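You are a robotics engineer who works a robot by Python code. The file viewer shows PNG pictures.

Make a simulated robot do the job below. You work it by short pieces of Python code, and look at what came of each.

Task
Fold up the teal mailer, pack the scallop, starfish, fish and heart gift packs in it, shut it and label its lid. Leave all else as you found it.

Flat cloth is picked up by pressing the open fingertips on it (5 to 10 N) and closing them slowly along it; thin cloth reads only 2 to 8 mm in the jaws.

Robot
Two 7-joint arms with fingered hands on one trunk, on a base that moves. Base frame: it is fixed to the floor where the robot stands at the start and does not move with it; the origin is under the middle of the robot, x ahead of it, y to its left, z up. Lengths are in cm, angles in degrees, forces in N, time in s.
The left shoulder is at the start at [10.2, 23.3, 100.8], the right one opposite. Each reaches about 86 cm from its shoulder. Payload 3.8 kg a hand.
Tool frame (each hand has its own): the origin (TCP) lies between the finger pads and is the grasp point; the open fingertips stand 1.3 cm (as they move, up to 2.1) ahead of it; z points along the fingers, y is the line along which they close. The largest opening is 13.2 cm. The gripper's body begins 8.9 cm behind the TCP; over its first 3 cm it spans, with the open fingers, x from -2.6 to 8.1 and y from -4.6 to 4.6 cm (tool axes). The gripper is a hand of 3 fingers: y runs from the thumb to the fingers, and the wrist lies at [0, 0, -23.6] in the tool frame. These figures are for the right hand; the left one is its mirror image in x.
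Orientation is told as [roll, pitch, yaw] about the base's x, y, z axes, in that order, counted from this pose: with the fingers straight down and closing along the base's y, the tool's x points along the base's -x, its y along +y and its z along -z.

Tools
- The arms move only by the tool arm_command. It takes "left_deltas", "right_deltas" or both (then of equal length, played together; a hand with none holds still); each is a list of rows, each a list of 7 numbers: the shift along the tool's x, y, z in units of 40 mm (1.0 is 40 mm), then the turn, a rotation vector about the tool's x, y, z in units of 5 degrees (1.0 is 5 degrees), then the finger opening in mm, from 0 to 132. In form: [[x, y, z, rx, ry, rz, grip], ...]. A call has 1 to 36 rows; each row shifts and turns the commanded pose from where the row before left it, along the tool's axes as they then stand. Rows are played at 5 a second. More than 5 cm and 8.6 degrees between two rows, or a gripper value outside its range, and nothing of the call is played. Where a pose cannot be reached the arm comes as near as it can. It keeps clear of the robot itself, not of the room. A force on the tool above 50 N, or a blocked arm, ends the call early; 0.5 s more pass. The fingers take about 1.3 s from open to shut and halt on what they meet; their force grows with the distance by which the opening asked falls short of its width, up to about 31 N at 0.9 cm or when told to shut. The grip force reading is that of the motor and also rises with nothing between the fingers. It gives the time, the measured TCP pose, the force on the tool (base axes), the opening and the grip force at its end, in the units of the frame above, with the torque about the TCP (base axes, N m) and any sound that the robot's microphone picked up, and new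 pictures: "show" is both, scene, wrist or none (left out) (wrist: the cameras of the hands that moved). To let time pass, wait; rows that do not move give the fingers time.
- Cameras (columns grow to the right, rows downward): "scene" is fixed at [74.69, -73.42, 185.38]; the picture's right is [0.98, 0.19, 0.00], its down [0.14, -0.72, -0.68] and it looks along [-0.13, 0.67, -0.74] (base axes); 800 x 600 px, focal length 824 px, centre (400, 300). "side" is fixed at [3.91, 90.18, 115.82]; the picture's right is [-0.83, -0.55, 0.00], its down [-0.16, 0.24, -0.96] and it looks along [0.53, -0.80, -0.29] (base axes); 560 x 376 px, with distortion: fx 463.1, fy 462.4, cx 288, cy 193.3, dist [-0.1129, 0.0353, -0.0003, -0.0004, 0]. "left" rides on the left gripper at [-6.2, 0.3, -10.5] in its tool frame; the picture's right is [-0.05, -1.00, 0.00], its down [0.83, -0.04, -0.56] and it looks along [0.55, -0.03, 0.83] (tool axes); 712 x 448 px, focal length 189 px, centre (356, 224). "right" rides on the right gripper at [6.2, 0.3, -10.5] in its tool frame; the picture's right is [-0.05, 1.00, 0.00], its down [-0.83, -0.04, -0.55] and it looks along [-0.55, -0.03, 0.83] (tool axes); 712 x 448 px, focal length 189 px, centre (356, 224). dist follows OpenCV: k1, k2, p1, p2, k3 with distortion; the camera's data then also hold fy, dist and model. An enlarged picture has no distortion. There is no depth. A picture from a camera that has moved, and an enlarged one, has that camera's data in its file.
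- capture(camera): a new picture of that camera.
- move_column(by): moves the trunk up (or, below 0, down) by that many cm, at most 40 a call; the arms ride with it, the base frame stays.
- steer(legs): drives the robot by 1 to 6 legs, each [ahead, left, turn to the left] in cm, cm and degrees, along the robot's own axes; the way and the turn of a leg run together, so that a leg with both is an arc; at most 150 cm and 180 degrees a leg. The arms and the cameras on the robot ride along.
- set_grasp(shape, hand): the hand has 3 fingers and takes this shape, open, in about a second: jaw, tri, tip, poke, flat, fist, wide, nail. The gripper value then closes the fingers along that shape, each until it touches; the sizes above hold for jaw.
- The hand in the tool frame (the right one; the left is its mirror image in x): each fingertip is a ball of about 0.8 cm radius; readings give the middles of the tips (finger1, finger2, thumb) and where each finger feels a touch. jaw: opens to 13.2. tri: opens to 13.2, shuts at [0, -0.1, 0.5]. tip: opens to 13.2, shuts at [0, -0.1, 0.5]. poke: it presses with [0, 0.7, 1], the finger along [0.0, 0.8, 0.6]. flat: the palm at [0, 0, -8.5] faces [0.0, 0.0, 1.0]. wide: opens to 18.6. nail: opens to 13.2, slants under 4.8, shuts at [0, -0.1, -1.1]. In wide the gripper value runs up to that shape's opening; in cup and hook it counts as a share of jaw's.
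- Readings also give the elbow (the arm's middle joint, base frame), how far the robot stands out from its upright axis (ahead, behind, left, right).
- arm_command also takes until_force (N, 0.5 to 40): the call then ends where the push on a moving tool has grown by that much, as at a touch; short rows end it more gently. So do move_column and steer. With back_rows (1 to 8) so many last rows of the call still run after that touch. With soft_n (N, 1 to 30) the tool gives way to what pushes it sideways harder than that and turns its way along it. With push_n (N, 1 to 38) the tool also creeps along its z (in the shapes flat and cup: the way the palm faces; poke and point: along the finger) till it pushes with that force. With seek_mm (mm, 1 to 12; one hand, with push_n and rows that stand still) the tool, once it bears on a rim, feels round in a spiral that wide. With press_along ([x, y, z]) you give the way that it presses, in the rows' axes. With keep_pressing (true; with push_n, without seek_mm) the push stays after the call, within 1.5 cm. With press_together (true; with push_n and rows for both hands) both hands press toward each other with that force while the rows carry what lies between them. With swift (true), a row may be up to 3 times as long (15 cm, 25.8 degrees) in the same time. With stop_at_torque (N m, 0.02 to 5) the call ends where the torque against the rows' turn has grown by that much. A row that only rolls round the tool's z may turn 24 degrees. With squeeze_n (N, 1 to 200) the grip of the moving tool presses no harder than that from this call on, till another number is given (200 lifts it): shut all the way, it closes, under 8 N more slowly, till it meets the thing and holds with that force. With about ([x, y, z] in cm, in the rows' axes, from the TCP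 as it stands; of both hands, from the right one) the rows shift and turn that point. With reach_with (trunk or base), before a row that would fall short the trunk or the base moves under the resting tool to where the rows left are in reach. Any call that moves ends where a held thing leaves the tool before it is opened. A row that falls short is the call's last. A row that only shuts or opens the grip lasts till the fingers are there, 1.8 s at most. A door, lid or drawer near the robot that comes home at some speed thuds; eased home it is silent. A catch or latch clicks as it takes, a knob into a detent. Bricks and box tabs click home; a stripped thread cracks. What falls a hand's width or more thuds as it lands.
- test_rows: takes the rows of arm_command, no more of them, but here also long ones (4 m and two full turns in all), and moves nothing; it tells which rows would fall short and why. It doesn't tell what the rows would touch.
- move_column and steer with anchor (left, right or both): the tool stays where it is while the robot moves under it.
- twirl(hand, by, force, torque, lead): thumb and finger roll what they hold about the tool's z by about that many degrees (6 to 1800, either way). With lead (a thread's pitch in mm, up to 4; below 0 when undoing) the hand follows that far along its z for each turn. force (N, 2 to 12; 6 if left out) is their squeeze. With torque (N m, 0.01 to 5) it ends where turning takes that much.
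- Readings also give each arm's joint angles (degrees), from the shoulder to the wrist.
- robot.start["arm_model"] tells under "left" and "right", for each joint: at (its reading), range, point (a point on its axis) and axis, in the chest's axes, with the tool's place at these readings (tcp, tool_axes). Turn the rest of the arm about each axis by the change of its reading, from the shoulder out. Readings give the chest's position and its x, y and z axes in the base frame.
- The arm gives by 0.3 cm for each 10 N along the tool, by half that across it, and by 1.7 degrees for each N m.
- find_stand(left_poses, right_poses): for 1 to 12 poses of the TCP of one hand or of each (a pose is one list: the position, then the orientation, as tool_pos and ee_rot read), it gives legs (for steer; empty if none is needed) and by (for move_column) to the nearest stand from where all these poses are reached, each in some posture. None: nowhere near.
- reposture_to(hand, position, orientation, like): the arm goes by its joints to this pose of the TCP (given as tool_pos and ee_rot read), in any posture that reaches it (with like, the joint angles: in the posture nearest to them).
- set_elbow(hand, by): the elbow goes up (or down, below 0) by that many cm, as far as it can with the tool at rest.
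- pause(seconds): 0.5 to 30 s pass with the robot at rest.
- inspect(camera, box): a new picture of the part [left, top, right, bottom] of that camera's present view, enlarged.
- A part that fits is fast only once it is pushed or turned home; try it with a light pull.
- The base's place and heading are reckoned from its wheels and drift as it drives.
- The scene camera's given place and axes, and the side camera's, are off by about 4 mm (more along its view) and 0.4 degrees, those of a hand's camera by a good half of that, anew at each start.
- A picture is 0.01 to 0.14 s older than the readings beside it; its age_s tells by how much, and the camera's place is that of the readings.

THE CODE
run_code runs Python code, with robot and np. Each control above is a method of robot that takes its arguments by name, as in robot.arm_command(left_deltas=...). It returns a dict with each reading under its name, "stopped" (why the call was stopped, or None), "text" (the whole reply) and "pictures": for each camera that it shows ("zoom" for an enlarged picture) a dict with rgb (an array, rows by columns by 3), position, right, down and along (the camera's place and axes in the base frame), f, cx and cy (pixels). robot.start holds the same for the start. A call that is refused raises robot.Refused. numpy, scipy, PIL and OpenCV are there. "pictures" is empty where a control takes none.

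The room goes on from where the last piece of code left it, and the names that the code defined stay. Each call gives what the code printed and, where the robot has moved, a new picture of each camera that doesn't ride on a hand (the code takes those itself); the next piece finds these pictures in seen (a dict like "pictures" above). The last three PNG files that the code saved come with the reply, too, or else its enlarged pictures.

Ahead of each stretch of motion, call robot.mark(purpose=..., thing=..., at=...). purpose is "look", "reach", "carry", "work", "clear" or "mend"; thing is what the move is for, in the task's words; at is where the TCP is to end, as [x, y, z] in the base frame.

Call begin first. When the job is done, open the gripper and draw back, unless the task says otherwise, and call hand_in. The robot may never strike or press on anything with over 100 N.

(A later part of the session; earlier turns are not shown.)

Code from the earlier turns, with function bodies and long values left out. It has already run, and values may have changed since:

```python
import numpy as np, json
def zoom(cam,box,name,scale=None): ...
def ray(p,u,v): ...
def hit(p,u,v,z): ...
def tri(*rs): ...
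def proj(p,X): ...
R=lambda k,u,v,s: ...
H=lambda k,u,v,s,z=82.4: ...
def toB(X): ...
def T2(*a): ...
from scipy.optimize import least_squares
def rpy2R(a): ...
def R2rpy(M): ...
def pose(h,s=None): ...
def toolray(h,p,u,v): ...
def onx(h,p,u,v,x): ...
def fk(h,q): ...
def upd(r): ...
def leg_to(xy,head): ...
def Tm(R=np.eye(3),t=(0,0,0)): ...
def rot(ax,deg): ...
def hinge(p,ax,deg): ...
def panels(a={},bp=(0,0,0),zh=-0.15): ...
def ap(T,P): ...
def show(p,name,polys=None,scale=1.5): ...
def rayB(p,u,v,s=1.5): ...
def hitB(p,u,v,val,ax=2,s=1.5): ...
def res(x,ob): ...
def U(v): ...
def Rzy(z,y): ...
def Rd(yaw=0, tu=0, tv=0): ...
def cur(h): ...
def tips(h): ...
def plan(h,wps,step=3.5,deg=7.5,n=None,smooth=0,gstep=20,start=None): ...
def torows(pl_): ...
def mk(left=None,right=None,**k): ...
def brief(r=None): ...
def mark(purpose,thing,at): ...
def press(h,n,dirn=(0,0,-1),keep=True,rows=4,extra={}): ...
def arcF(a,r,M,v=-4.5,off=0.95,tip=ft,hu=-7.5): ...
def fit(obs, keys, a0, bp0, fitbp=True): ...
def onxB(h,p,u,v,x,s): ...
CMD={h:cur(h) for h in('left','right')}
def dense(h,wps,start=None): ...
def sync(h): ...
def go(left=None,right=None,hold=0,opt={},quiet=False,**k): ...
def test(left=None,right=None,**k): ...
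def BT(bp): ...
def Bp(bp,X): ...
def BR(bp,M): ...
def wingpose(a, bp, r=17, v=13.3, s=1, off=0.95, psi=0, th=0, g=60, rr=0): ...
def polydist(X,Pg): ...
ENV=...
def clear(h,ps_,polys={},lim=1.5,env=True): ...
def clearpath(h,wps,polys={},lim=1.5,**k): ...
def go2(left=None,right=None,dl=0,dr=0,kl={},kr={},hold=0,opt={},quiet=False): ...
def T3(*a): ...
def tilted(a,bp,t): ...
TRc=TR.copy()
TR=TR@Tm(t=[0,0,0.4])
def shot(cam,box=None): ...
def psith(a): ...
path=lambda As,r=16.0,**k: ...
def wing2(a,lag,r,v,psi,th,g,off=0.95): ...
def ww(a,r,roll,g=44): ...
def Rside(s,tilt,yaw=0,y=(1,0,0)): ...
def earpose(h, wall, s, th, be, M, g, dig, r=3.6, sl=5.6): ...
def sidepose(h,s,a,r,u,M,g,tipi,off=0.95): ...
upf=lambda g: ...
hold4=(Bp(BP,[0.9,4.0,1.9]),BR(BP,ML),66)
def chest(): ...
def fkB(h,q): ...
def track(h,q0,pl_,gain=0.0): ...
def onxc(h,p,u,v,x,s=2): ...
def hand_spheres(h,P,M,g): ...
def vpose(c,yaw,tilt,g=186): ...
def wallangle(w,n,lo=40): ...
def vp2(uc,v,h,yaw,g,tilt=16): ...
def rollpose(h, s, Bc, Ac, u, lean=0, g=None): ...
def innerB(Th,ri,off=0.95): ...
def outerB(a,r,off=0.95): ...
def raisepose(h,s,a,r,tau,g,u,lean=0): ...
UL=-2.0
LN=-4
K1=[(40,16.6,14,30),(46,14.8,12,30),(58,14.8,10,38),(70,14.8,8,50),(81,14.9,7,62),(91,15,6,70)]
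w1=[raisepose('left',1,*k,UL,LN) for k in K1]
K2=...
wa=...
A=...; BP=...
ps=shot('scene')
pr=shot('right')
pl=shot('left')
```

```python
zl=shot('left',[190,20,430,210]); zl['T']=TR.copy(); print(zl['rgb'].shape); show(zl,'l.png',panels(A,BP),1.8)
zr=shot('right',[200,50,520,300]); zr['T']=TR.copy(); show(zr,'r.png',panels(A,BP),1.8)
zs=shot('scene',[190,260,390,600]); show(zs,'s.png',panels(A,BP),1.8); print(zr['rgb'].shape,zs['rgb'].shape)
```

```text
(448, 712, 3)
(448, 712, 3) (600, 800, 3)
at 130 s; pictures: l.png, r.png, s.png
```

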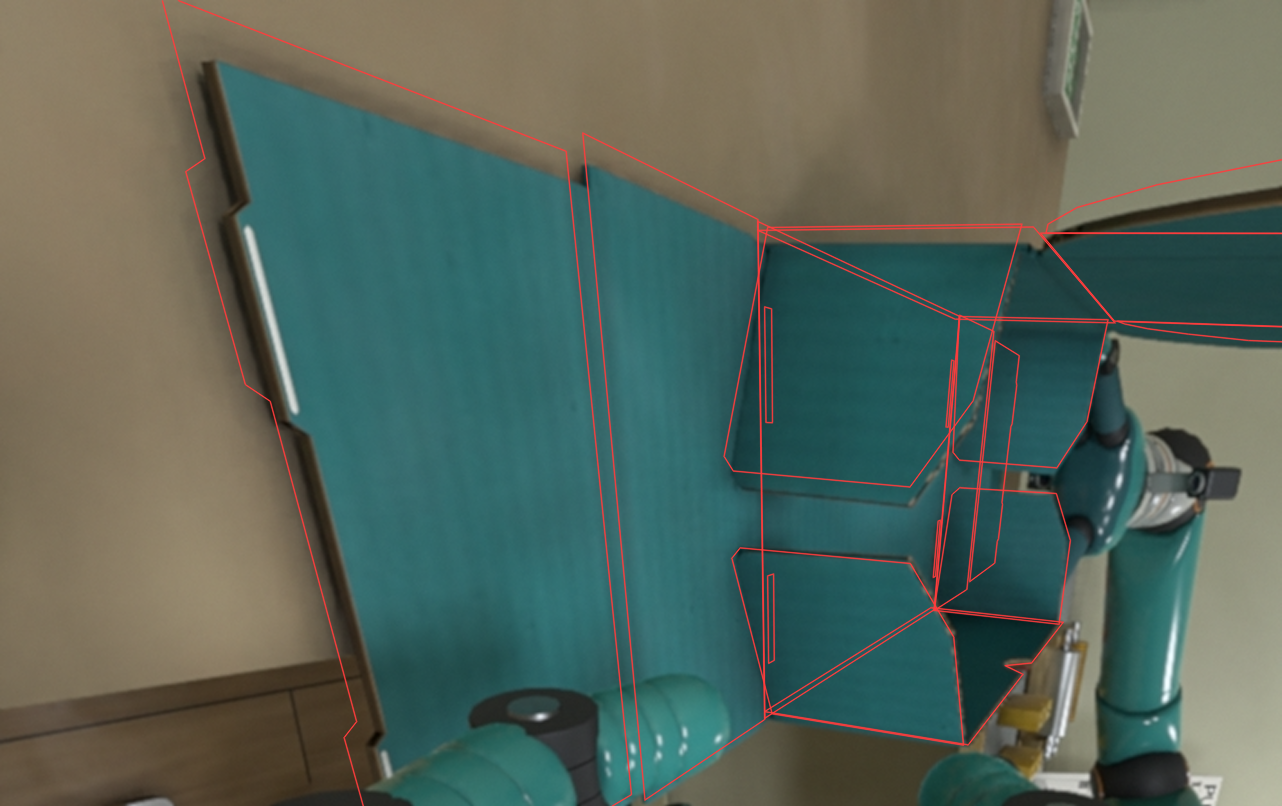

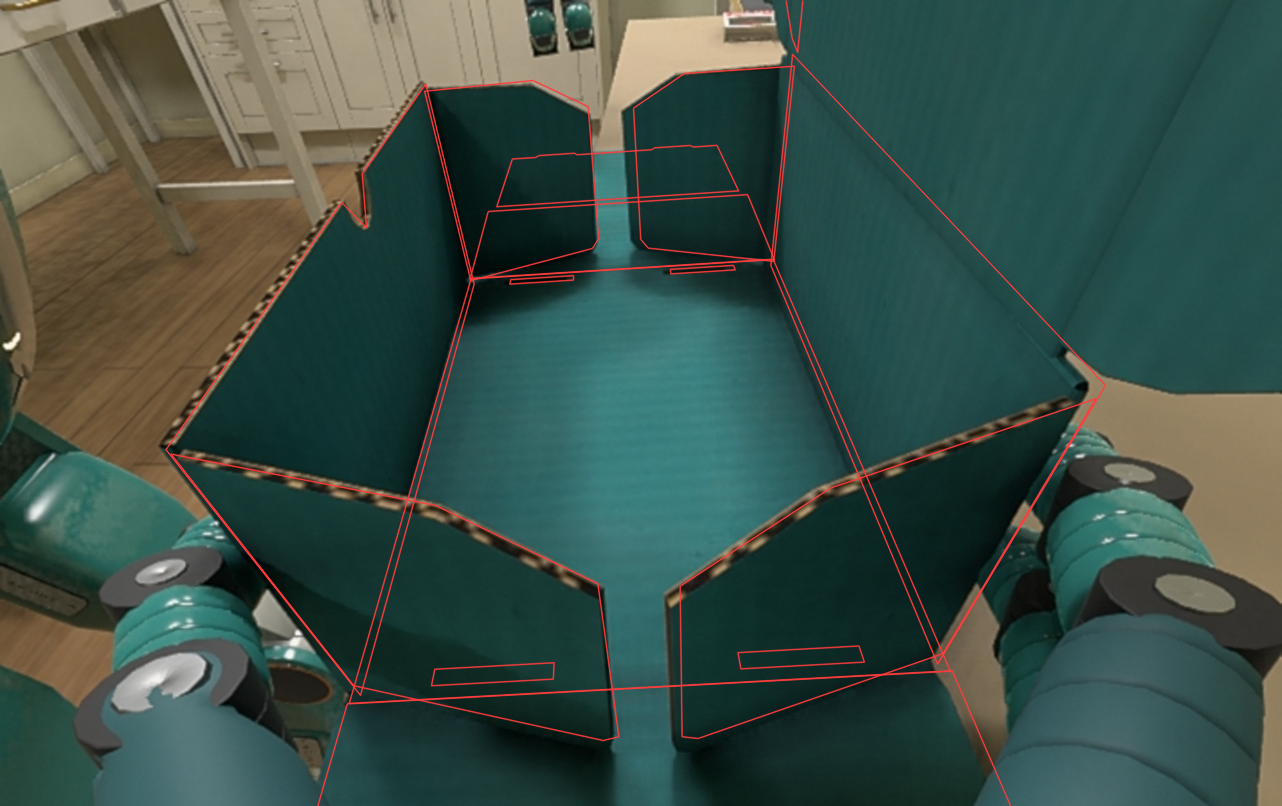

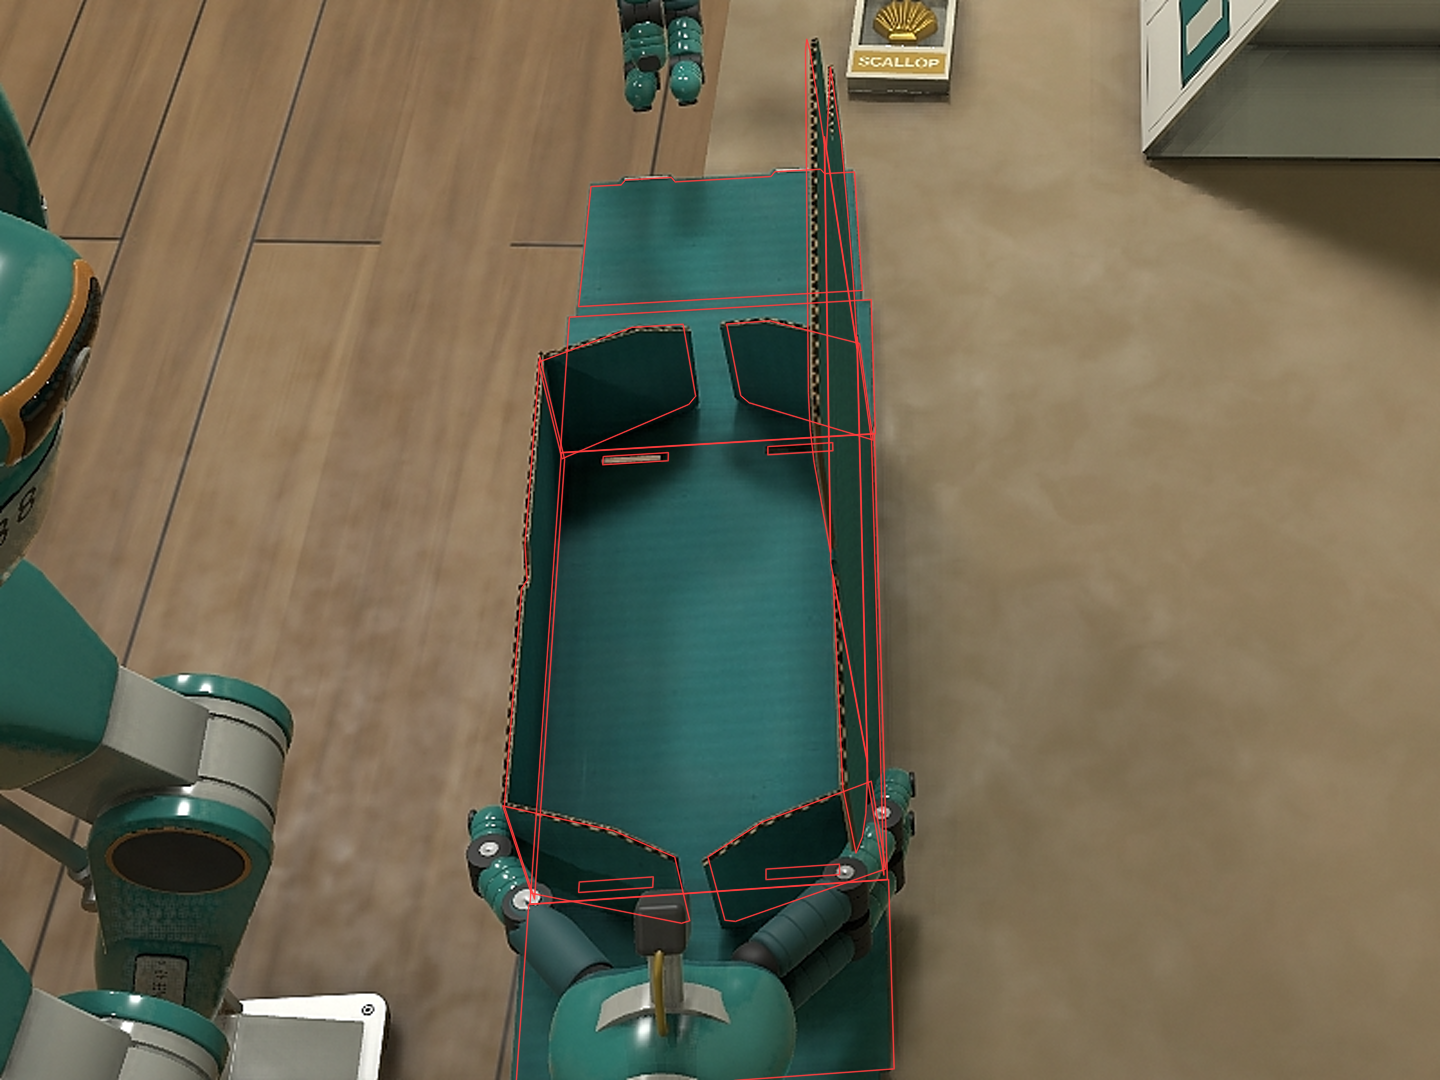

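```python
obs=[(zl,(216,61),'Il',10),(zl,(588,165),'Ol',2),(zl,(909,505),'eBl',3),(zl,(742,487),'eBl',2),(zl,(908,560),'eFl',3),(zl,(963,742),'eFl',5),(zl,(236,214),'Il',8),(zl,(299,424),'Il',7),(zl,(383,737),'Il',5),
(zr,(533,82),'eFl',4),(zr,(588,111),'eFl',3),(zr,(624,110),'eBl',3),(zr,(676,73),'eBl',4),(zr,(430,510),'eFr',4),(zr,(600,594),'eFr',3),(zr,(671,600),'eBr',3),(zr,(818,492),'eBr',4),(zr,(172,455),'eFr',5),(zr,(1070,402),'eBr',5)]
keys=['F','B','eBl','eFl','eBr','eFr','Ol']
def ff(x):
    a=dict(A); a.update(dict(zip(keys,x[5:]))); P=panels(a,x[:3])
    return np.concatenate([proj(p,ap(TR,P[n][i]+[0,0,x[3] if p is zl else x[4]]))*1.8-uv for p,uv,n,i in obs])
o=least_squares(ff,np.r_[BP,0,0,[A[k] for k in keys]]); print(o.x,np.abs(o.fun).mean()); print(o.fun.reshape(-1,2).round(0).T)
print(TR,TRc)
```

```text
[-8.62 -3.17  4.52 -0.08  0.09 92.35 91.56 67.09 68.69 72.36 74.88  2.97] 3.9677891040227444
[[ -4.   9.   0.  -5.  -3.  -1.  -1.  -9.   9.  -1.   0.  -2.  -3.   7.  -3.  -5.  -1.  -9.  12.]
 [-13.  -2.   2.   2.   0.   4.   6.   1.  12.   4.   4.  -1.   1.   4.  -1.   1.   5.   2.  -3.]]
[[  0.98  -0.19   0.    54.78]
 [  0.19   0.98   0.   -10.34]
 [  0.     0.     1.    82.14]
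 [  0.     0.     0.     1.  ]] [[  0.98  -0.19   0.    54.78]
 [  0.19   0.98   0.   -10.34]
 [  0.     0.     1.    81.74]
 [  0.     0.     0.     1.  ]]
at 130 s; pictures: none, as the robot has not moved
```

```python
TRc=TR.copy(); BP=np.array([-8.6,-3.15,4.5]); A.update(F=91.5,B=91.5,eBl=67,eFl=68,eBr=73,eFr=75,Ol=2)
print({k:np.round(v,1).tolist() for k,v in ENV.items()})
for uv in[(0,712),(355,657)]: print(hitB(zl,*uv,-0.3,s=1.8))
def Ry0(s,tau,lean=0):
    t=np.radians(tau); z=np.array([0,-s*np.cos(t),-np.sin(t)]); e=np.array([0,s*np.sin(t),-np.cos(t)])
    return rot([0,0,1],-lean*s)@Rzy(z,e if s>0 else -e)
def fpose(X,M,g,tip): return Bp(BP,np.array(X,float)-M@np.array(tip(g))),BR(BP,M),g
fing=lambda g:[0,g/20+0.8,0.5]; thumb=lambda g:[0,-g/20-0.8,0.45]
ME=Ry0(1,22)
e0=fpose([0,17.5,3.3],ME,60,fing); e1=fpose([0,12.3,3.1],ME,60,fing)
clearpath('left',[e0],panels(A,BP)); print(clear('left',e1,panels(dict(A,eBl=90,eFl=90),BP)))
e2=fpose([-1.5,24,3.6],Ry0(1,18,-12),45,fing)
hk0=fpose([-6.2,31.5,1.5],Ry0(1,10,-28),30,thumb); hk1=fpose([-6.3,29.6,-3.2],Ry0(1,6,-30),30,thumb); hk2=fpose([-5.0,26.0,-3.4],Ry0(1,6,-30),30,thumb)
for w in(e2,hk0,hk1,hk2): print(clear('left',w,panels(A,BP),2))
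test(left=[e0,e1,e2,hk0,hk1,hk2])
```

```text
{'card': [[11.4, 26.7, 0.0], [11.8, 68.8, 0.0], [26.9, 68.8, 26.4], [26.4, 26.6, 26.4]], 'cardfoot': [[11.4, 26.9, 0.0], [11.8, 68.8, 0.0], [31.0, 68.8, 0.0], [30.9, 26.9, 0.0]], 'table': [[-12.5, -40.0, -0.3], [50.0, -40.0, -0.3], [51.0, 75.0, -0.3], [-11.8, 75.0, -0.3]], 'label': [[29.7, -24.7, 7.2], [41.0, -22.8, 7.2], [42.3, -30.2, 7.2], [31.0, -32.1, 7.2]], 'disp': [[32.4, -21.8, 7.1], [43.6, -19.9, 7.1], [45.8, -33.0, 7.1], [34.6, -35.0, 7.1]], 'star': [[13.0, -27.5, 1.1], [18.6, -27.5, 1.1], [18.6, -35.5, 1.1], [13.0, -35.5, 1.1]], 'scallop': [[-4.4, 31.7, 1.1], [1.0, 31.6, 1.1], [1.3, 39.1, 1.1], [-4.2, 39.3, 1.1]]}
[-11.81  29.59  -0.3 ]
[-11.88  24.4   -0.3 ]
left {}
{'eFl': (0.2, 'f2tip'), 'eBl': (0.2, 'f1tip')}
{'Il': (1.2, 'f2p')}
{}
{}
{'Il': (0.4, 'thm')}
9 rows: ['every row is in reach']
at 130 s; pictures: scene, side
```

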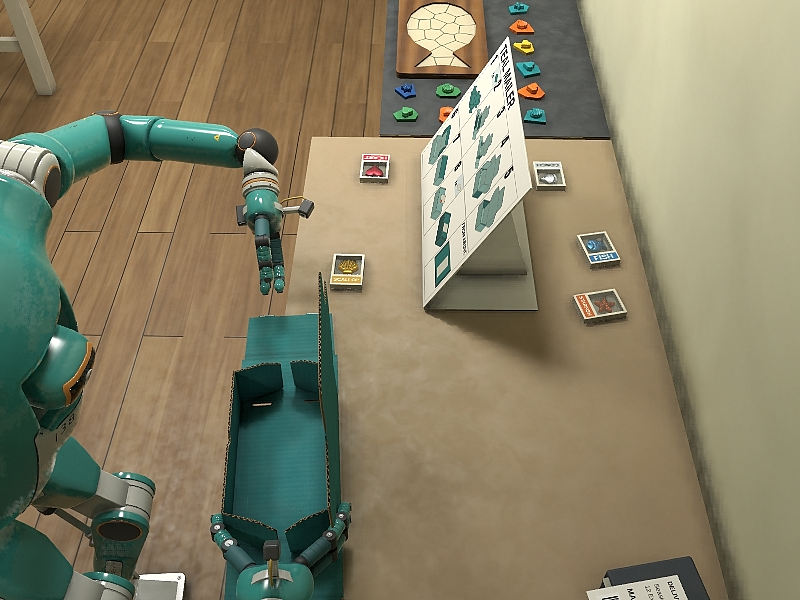

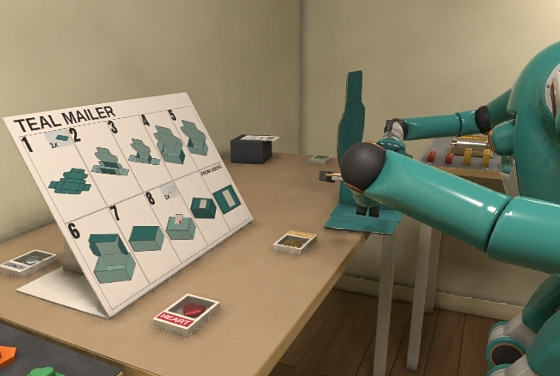

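```python
mark('work','left ears of the teal mailer',e1[0])
go(left=[e0],step=2.5,quiet=True)
r=go(left=[e1],step=1.2,hold=1)
zr=shot('right',[270,50,430,160]); show(zr,'r.png',panels(dict(A,eBl=90,eFl=90),BP),1.5)
zs=shot('scene',[210,290,370,450]); show(zs,'s.png',None,1.5)
```

```text
left 6 rows; off by [-0.54  0.05 -0.23] 1.1 deg
stopped: None
   right_touch: [[1.26, 7.44, -0.72], -, [0.02, -7.54, -0.7]]
   left joints allow a turn about the tool's z of: [120.0, -340.0]
left [-10.03   8.2    6.58] z [ 0.08 -0.92 -0.38] y [-0.01  0.38 -0.93] F [ 0.88 -0.17  0.1 ] T [-0.01 -0.03 -0.01] open 5.94 gf 0.1 q [ 39  55 -21 119 -75  52 -50] elb [-33.75  49.87   9.9 ]
right [ -7.67 -13.72   4.67] z [-0.05  0.96 -0.27] y [1.   0.05 0.  ] F [0.25 0.26 0.5 ] T [-0.    0.03 -0.01] open 14.93 gf 0.5 q [ 42  66 -27  98 140 -63   4] elb [-33.22 -48.7   14.62]
at 134 s; pictures: scene, side, r.png, s.png
```

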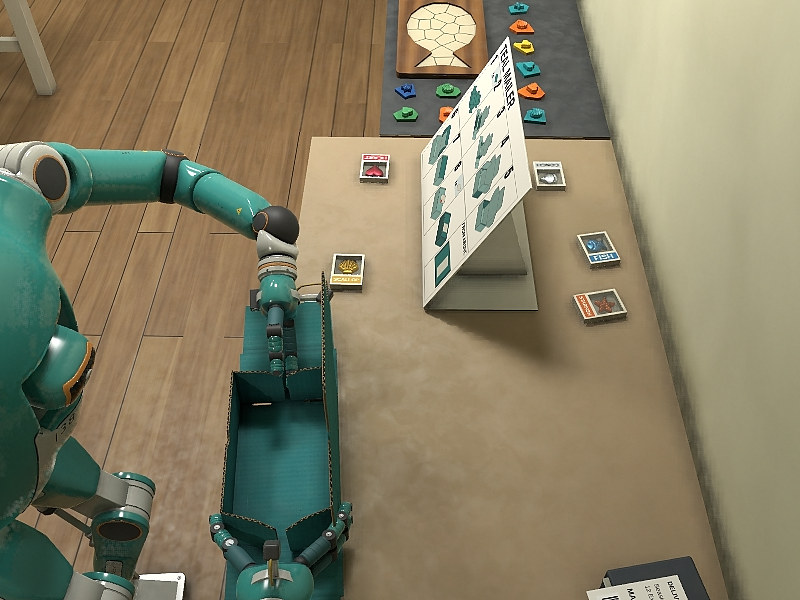

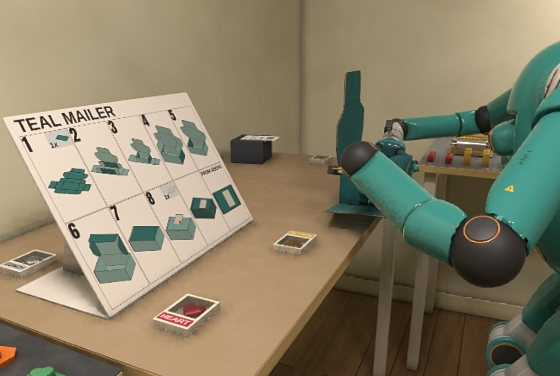

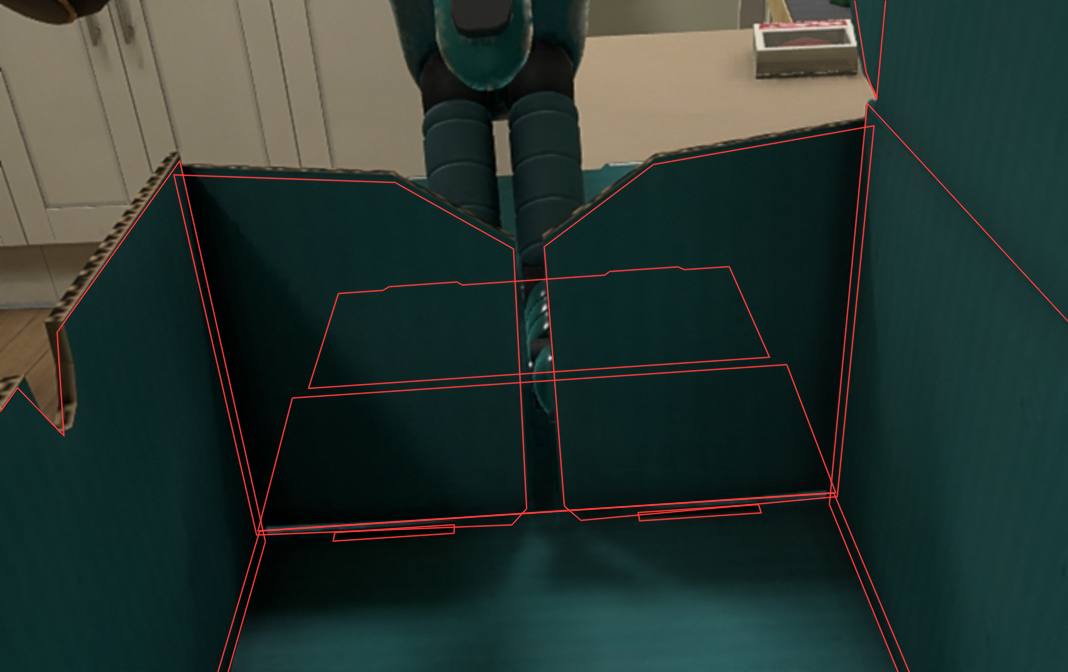

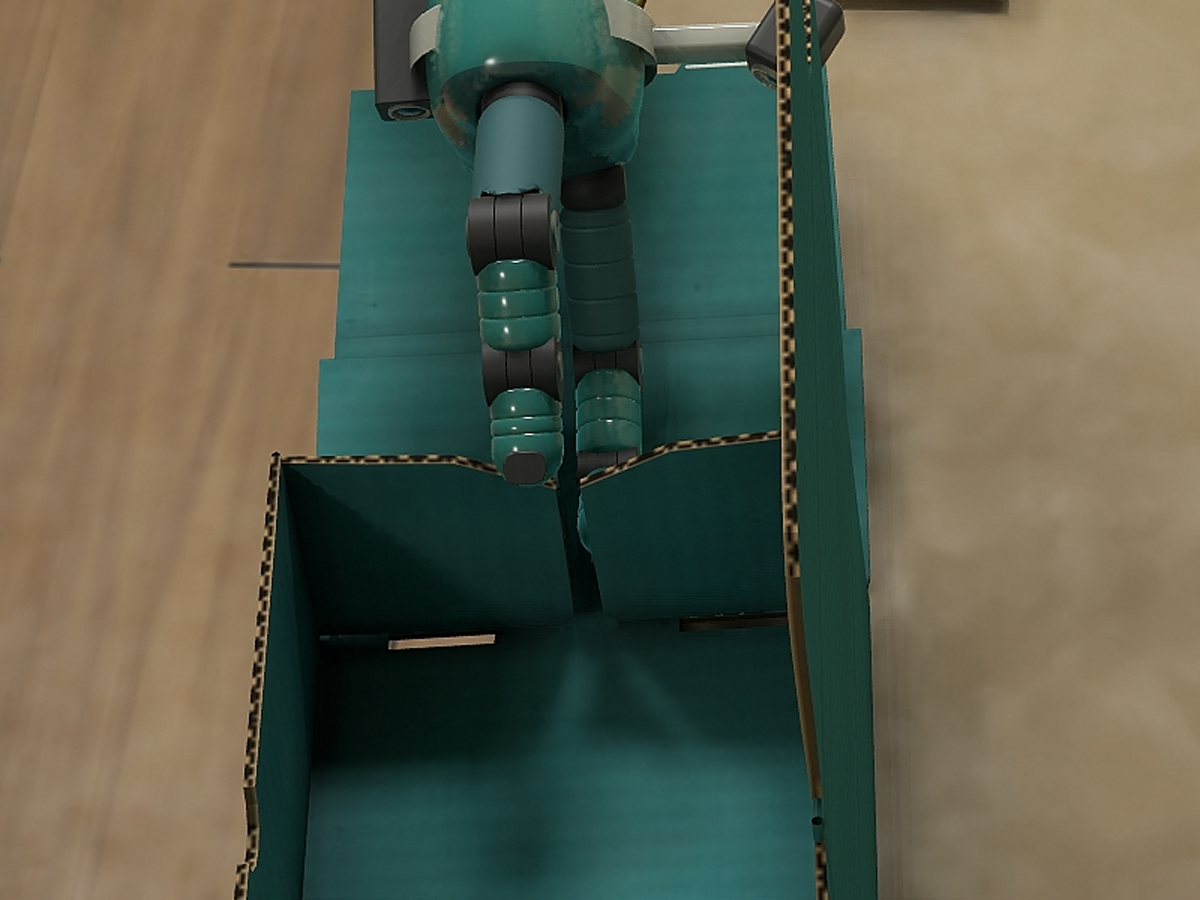

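```python
x1=fpose([0,17,6],ME,55,fing); x2=fpose([-1.5,25,9.5],Ry0(1,19,-8),40,fing); x3=fpose([-3.5,32.5,7.5],Ry0(1,15,-16),30,fing)
clearpath('left',[x1,x2,x3],{k:v for k,v in panels(A,BP).items() if k in('Dl','L','T')})
mark('reach','left side panel of the teal mailer',x3[0])
Pr,Mr=CMD['right']
r=go2(left=[x1,x2,x3],right=[(Pr,Mr,138)],kl=dict(step=3,smooth=1))
zr=shot('right',[200,20,520,300]); show(zr,'r.png',panels(dict(A,eBl=90,eFl=90,Ol=20),BP),1.8)
zl=shot('left',[150,20,450,260]); show(zl,'l.png',panels(dict(A,eBl=90,eFl=90,Ol=20),BP),1.8)
zs=shot('scene',[190,260,390,600]); show(zs,'s.png',panels(dict(A,eBl=90,eFl=90,Ol=20),BP),1.5)
```

```text
left {}
left 8 rows; off by [-0.63  0.16 -0.21] 1.3 deg
right 8 rows; off by [-0.06 -0.06  0.14] 0.2 deg
stopped: None
   right_touch: [[1.15, 7.23, -0.48], [-1.1, 7.24, 0.11], [0.02, -7.55, -0.58]]
   left joints allow a turn about the tool's z of: [120.0, -310.0]
   right joints allow a turn about the tool's z of: [180.0, -190.0]
left [-15.23  29.03   9.64] z [ 0.35 -0.9  -0.26] y [-0.07  0.25 -0.97] F [-0.15 -0.79  0.1 ] T [-0.   -0.02  0.  ] open 3.04 gf 0.1 q [ -3  56  24 119 -51  62 -71] elb [-52.92  53.57  12.01]
right [ -7.79 -13.64   4.72] z [-0.05  0.96 -0.27] y [1.   0.05 0.  ] F [-0.02 -2.24  0.5 ] T [-0.03 -0.05 -0.05] open 14.6 gf 8.3 q [ 42  66 -27  98 139 -62   4] elb [-33.44 -48.96  14.74]
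at 136 s; pictures: scene, side, r.png, l.png, s.png
```

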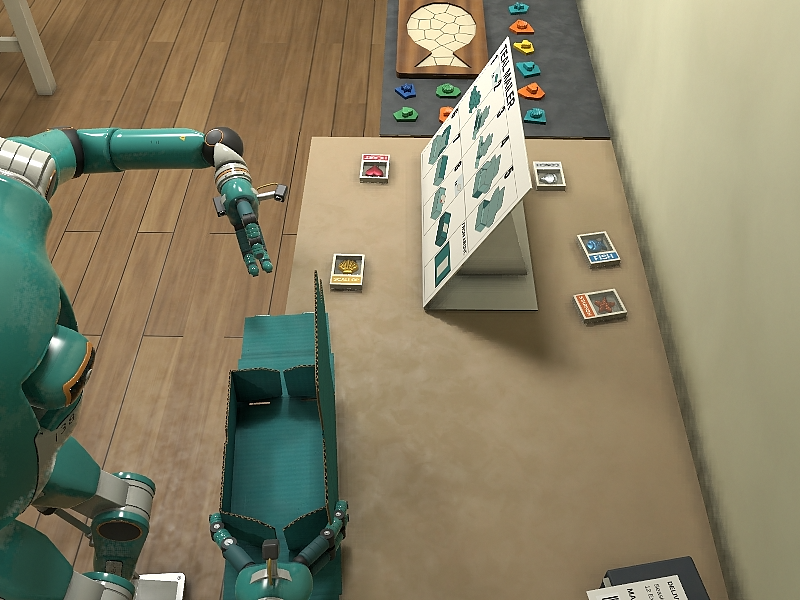

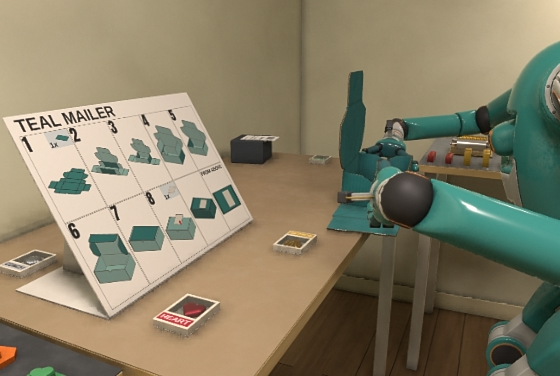

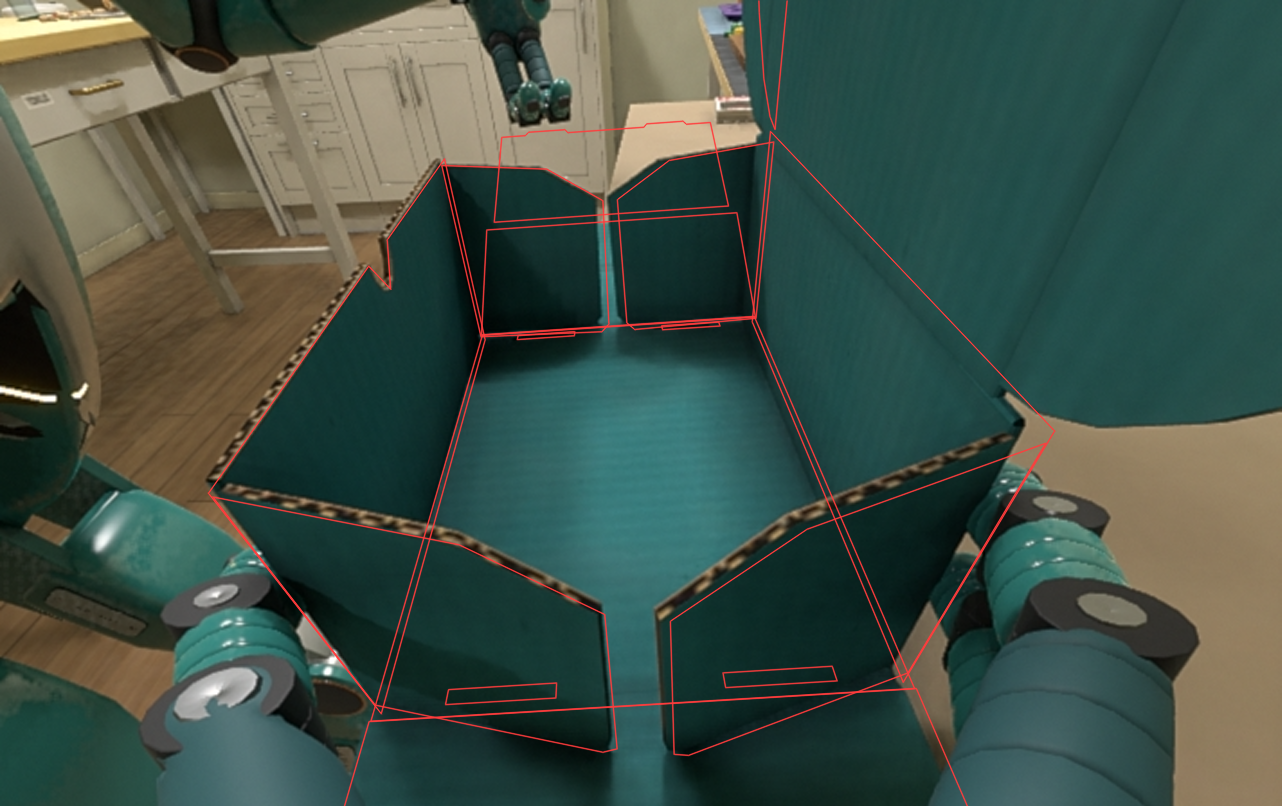

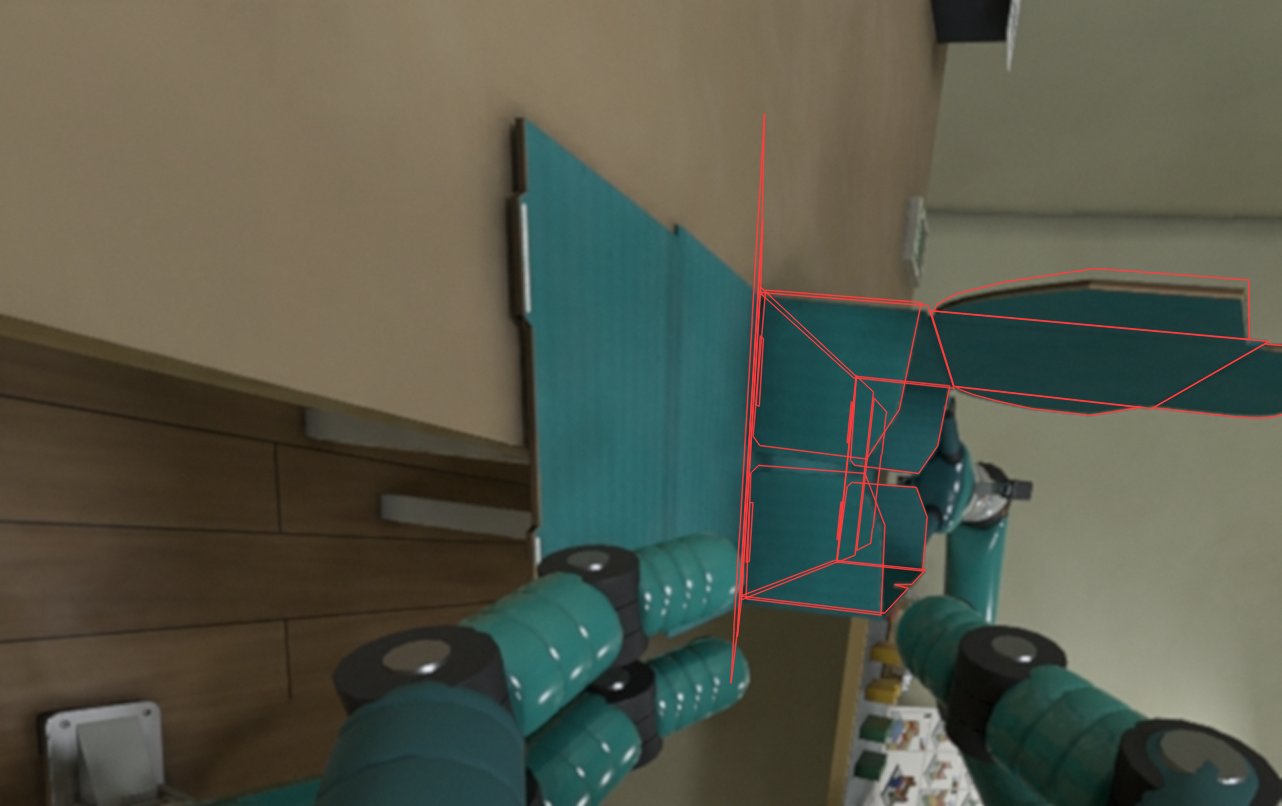

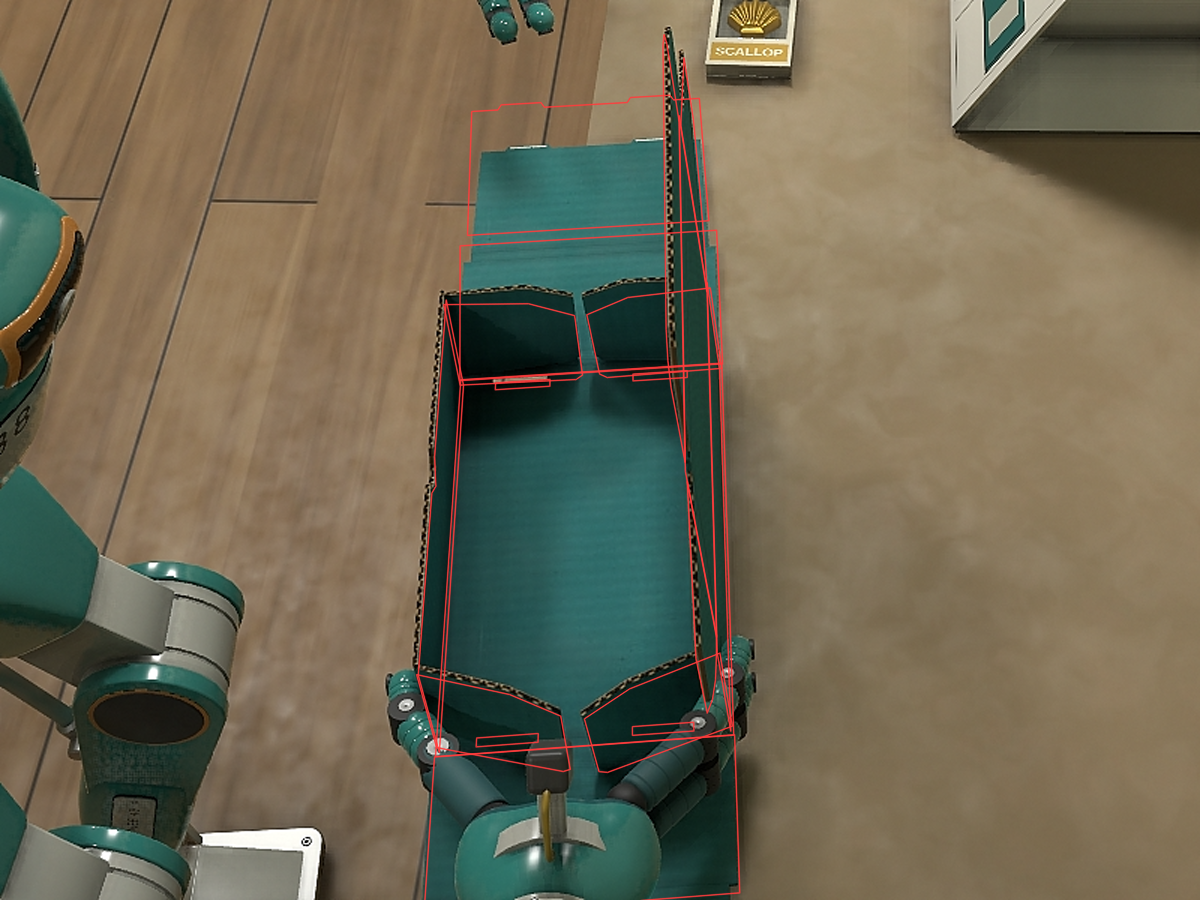

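```python
A.update(F=92.5,B=94,eBl=80,eFl=80,Ol=0)
P=panels(A,BP)
for uv,i in[((524,119),P['Il'][10]),((679,226),P['Ol'][2]),((520,197),P['Il'][8]),((524,318),P['Il'][7]),((536,535),P['Il'][4])]: print(hitB(zl,*uv,0.1,s=1.8),i)
for uv in[(0,318),(520,447)]: print(hitB(zl,*uv,-0.3,s=1.8))
hk0=fpose([-5.6,31.5,3.0],Ry0(1,10,-26),30,thumb); hk1=fpose([-6.0,29.4,-3.2],Ry0(1,6,-30),30,thumb); hk2=fpose([-4.6,25.8,-3.4],Ry0(1,6,-30),30,thumb)
clearpath('left',[hk0,hk1,hk2],P)
# lift: thumb tip offset from the panel chosen so that the thumb's back just carries it
def lift(a,r,u,tau,lean,g):
    M=Ry0(1,tau,lean); er=np.array([0,np.cos(np.radians(a)),np.sin(np.radians(a))]); n=np.array([0,-er[2],er[1]])
    X,rad,nm=hand_spheres('left',np.zeros(3),M,g); X=X-M@thumb(g)
    m=(X@er+r<17.2); off=((X@n+rad)[m]).max()+0.15
    return fpose(np.array([u,11.6,-0.15])+r*er-off*n,M,g,thumb),off
KL=[(10,14.0,-4.4,6,-29,30),(22,14.2,-4.0,7,-25,30),(34,14.4,-3.4,8,-19,32),(46,14.6,-2.8,9,-13,34),(58,14.8,-2.2,9,-8,40)]
wl=[lift(*k)[0] for k in KL]; print([round(lift(*k)[1],1) for k in KL])
w1=[raisepose('left',1,*k,UL,LN) for k in K1[3:]]; w2=[rollpose('left',1,innerB(T,ri),(va,ha),UL,LN) for T,ri,va,ha in K2]
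for w,a in zip(wl+w1,[k[0] for k in KL+K1[3:]]): print(a,w[0],clear('left',w,panels(dict(A,Ol=a,eBl=88,eFl=88),BP),1.5))
test(left=[hk0,hk1,hk2]+wl+w1)
```

```text
[-4.45 25.48  0.1 ] [-3.98 25.65  0.  ]
[-3.22 17.58  0.1 ] [-2.63 17.18  0.  ]
[-6.11 25.59  0.1 ] [-5.77 25.83  0.  ]
[-8.69 25.4   0.1 ] [-8.16 25.64  0.  ]
[-14.03  24.82   0.1 ] [-13.54  25.22   0.  ]
[-11.67  34.53  -0.3 ]
[-11.75  25.    -0.3 ]
left {'Il': (-0.2, 'thm', '14/14')}
[np.float64(3.1), np.float64(2.3), np.float64(1.6), np.float64(1.2), np.float64(1.0)]
10 [-15.4   22.92  -3.02] {'Il': (0.2, 'thm')}
22 [-14.96  22.71   0.82] {'table': (1.3, 'f1tip'), 'Il': (0.2, 'thm')}
34 [-14.22  21.66   4.25] {'table': (1.1, 'f1m'), 'Il': (0.2, 'thm')}
46 [-13.41  19.94   7.14] {'Il': (0.2, 'thm')}
58 [-12.58  17.76   9.18] {'Il': (0.2, 'thtip')}
70 [-12.08  15.11  10.22] {'Il': (0.1, 'thtip')}
81 [-11.87  12.45  10.59] {'Il': (0.1, 'thtip')}
91 [-11.66   9.85  10.63] {'eFl': (0.8, 'f2tip'), 'eBl': (1.2, 'f1tip'), 'Ol': (0.8, 'f2tip'), 'Il': (0.1, 'thtip')}
8 rows: ['every row is in reach']
at 136 s; pictures: scene, side
```

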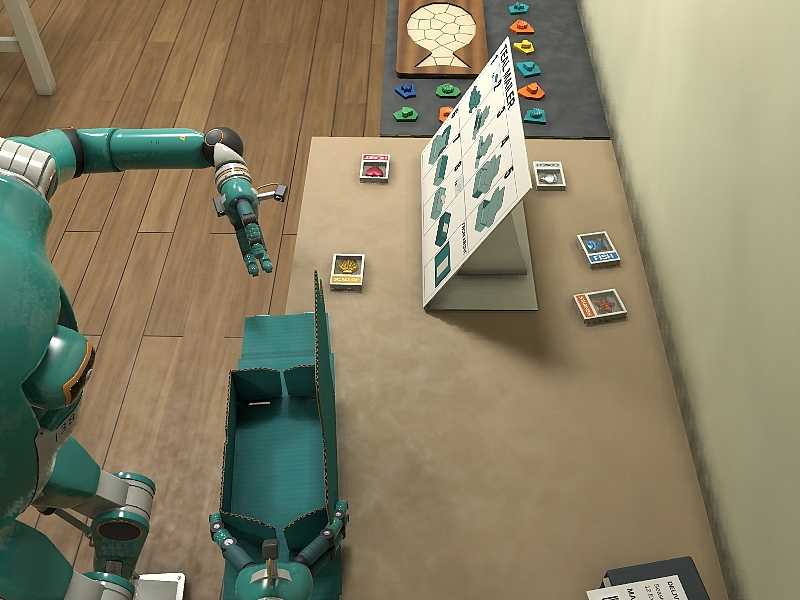

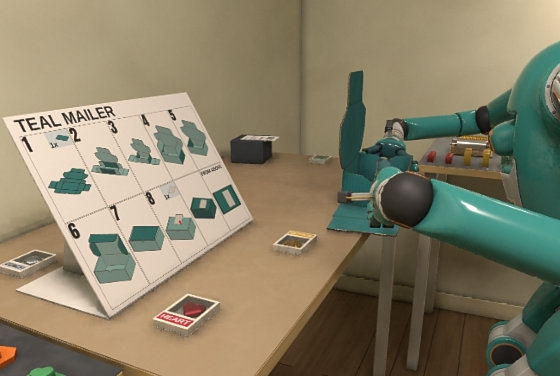

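```python
BP=np.array([-8.8,-3.25,5.0])
hk0=fpose([-5.2,31.5,2.5],Ry0(1,10,-26),30,thumb); hk1=fpose([-5.6,29.4,-3.6],Ry0(1,6,-30),30,thumb); hk2=fpose([-4.2,25.8,-4.0],Ry0(1,6,-30),30,thumb)
wl=[lift(a,r,u+0.4,*k)[0] for a,r,u,*k in KL]
clearpath('left',[hk0,hk1,hk2],panels(A,BP))
mark('reach','left side panel of the teal mailer',hk2[0])
go(left=[hk0,hk1,hk2],step=2.5,opt=dict(),quiet=True)
mark('work','left side panel of the teal mailer',wl[-1][0])
r=go(left=wl,step=1.5,hold=1)
a_=dict(A,eBl=86,eFl=86,Ol=58)
zr=shot('right',[200,0,520,280]); show(zr,'r.png',panels(a_,BP),1.8)
zs=shot('scene',[190,260,390,600]); show(zs,'s.png',panels(a_,BP),1.5)
```

```text
left {'Il': (0.2, 'thm', '14/14')}
left 13 rows; off by [-0.39 -0.01 -0.24] 1.2 deg
stopped: None
   left_touch: [-, -, [0.54, -3.36, 1.37]]
   right_touch: [[1.24, 7.12, -0.32], [-1.15, 7.21, 0.2], [-0.06, -7.66, -0.61]]
   left joints allow a turn about the tool's z of: [110.0, -310.0]
left [-12.95  17.64   8.94] z [ 0.23 -0.96 -0.16] y [-0.02  0.16 -0.99] F [ 0.64  0.69 -0.8 ] T [-0.02 -0.01  0.01] open 4.18 gf 0.1 q [ 14  50   5 121 -60  57 -67] elb [-45.66  50.43   6.61]
right [ -7.79 -13.62   4.72] z [-0.05  0.96 -0.27] y [1.   0.05 0.  ] F [0.04 0.2  0.9 ] T [-0.01 -0.03 -0.03] open 14.47 gf 8.0 q [ 42  66 -27  98 139 -62   4] elb [-33.44 -48.96  14.74]
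at 142 s; pictures: scene, side, r.png, s.png
```

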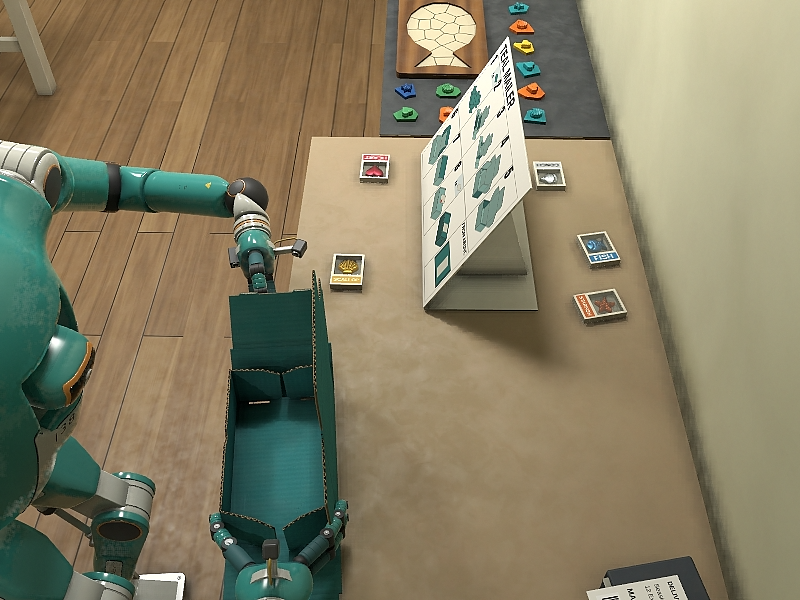

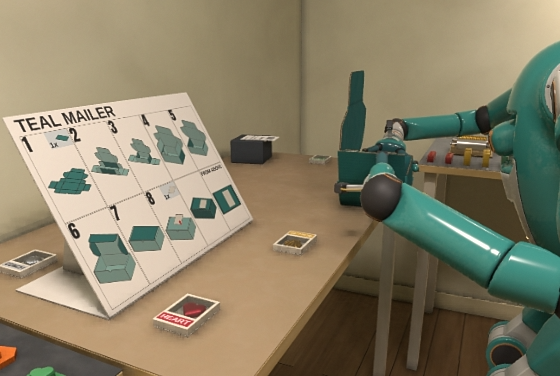

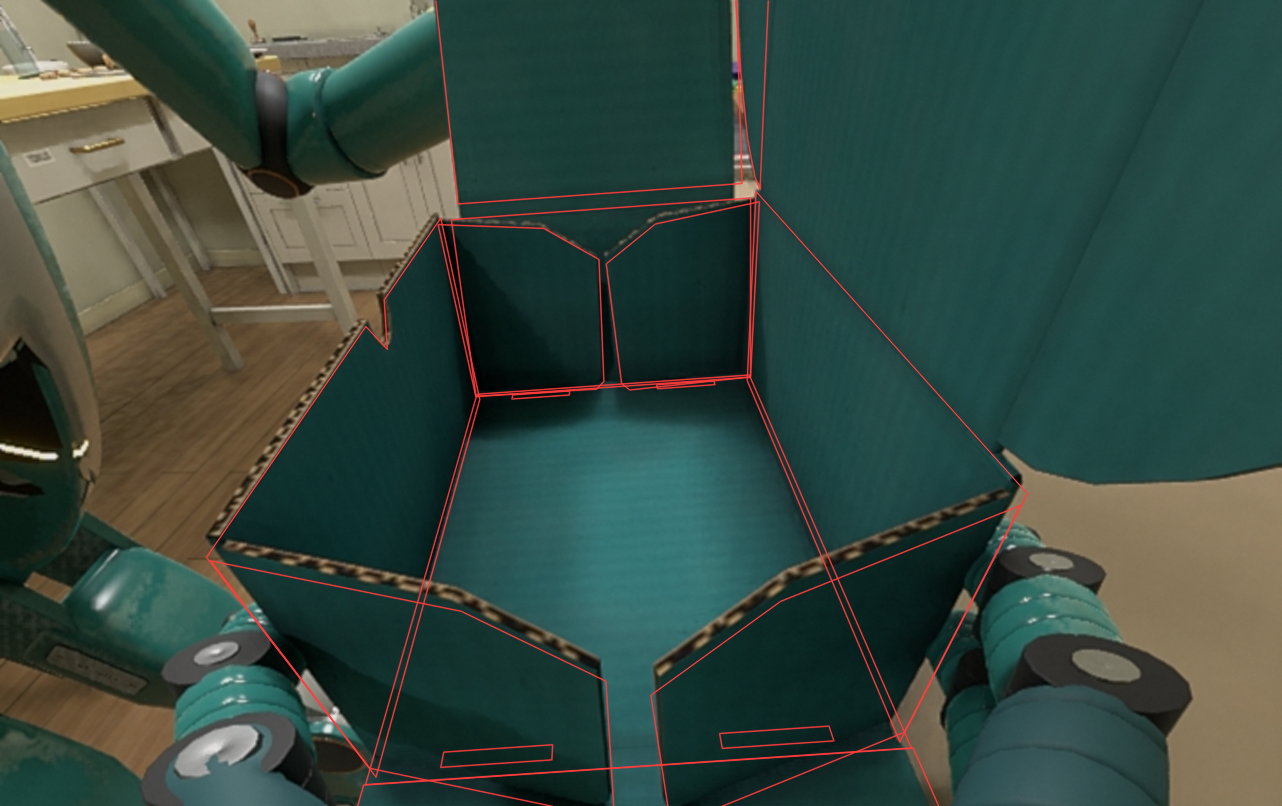

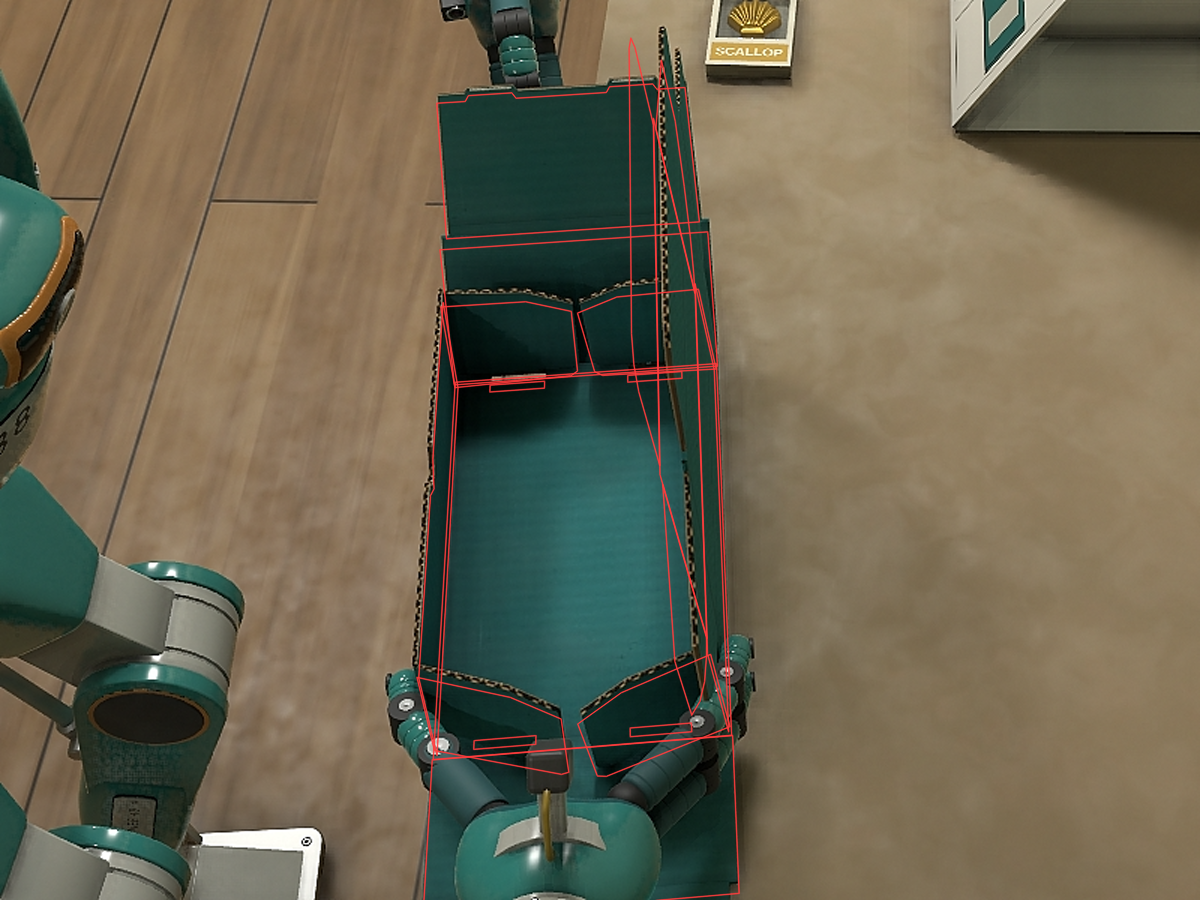

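```python
Pr,Mr=CMD['right']
mark('work','front and back walls of the teal mailer',Pr)
r=go(right=[(Pr,Mr,156)],gstep=8,hold=1)
a_=dict(A,eBl=86,eFl=86,Ol=58,F=90,B=90)
zr=shot('right',[200,0,520,280]); show(zr,'r.png',panels(a_,BP),1.8)
zs=shot('scene',[190,260,390,600]); show(zs,'s.png',panels(a_,BP),1.5)
zl=shot('left'); show(zl,'l.png',panels(a_,BP),1.8)
```

```text
right 4 rows; off by [-0.06 -0.04  0.15] 0.1 deg
stopped: None
   left_mean force: [-0.18, 0.4, -0.16]
   left_touch: [-, -, [0.53, -3.21, 1.34]]
   right_mean force: [0.01, -0.28, -0.08]
   right_touch: [[1.2, 7.57, -0.81], [-1.14, 7.4, -0.1], [0.01, -7.67, -0.85]]
   right joints allow a turn about the tool's z of: [180.0, -190.0]
left [-12.94  17.64   8.94] z [ 0.23 -0.96 -0.16] y [-0.02  0.16 -0.99] F [ 0.37 -0.17  0.3 ] T [-0.04 -0.01  0.01] open 4.08 gf 0.0 q [ 14  50   5 121 -60  57 -67] elb [-45.66  50.43   6.61]
right [ -7.79 -13.62   4.73] z [-0.05  0.96 -0.27] y [1.   0.05 0.  ] F [-0.68 -0.89 -0.2 ] T [ 0.01 -0.06  0.06] open 15.76 gf 6.1 q [ 42  66 -27  98 139 -63   4] elb [-33.44 -48.96  14.74]
at 144 s; pictures: scene, side, r.png, s.png, l.png
```

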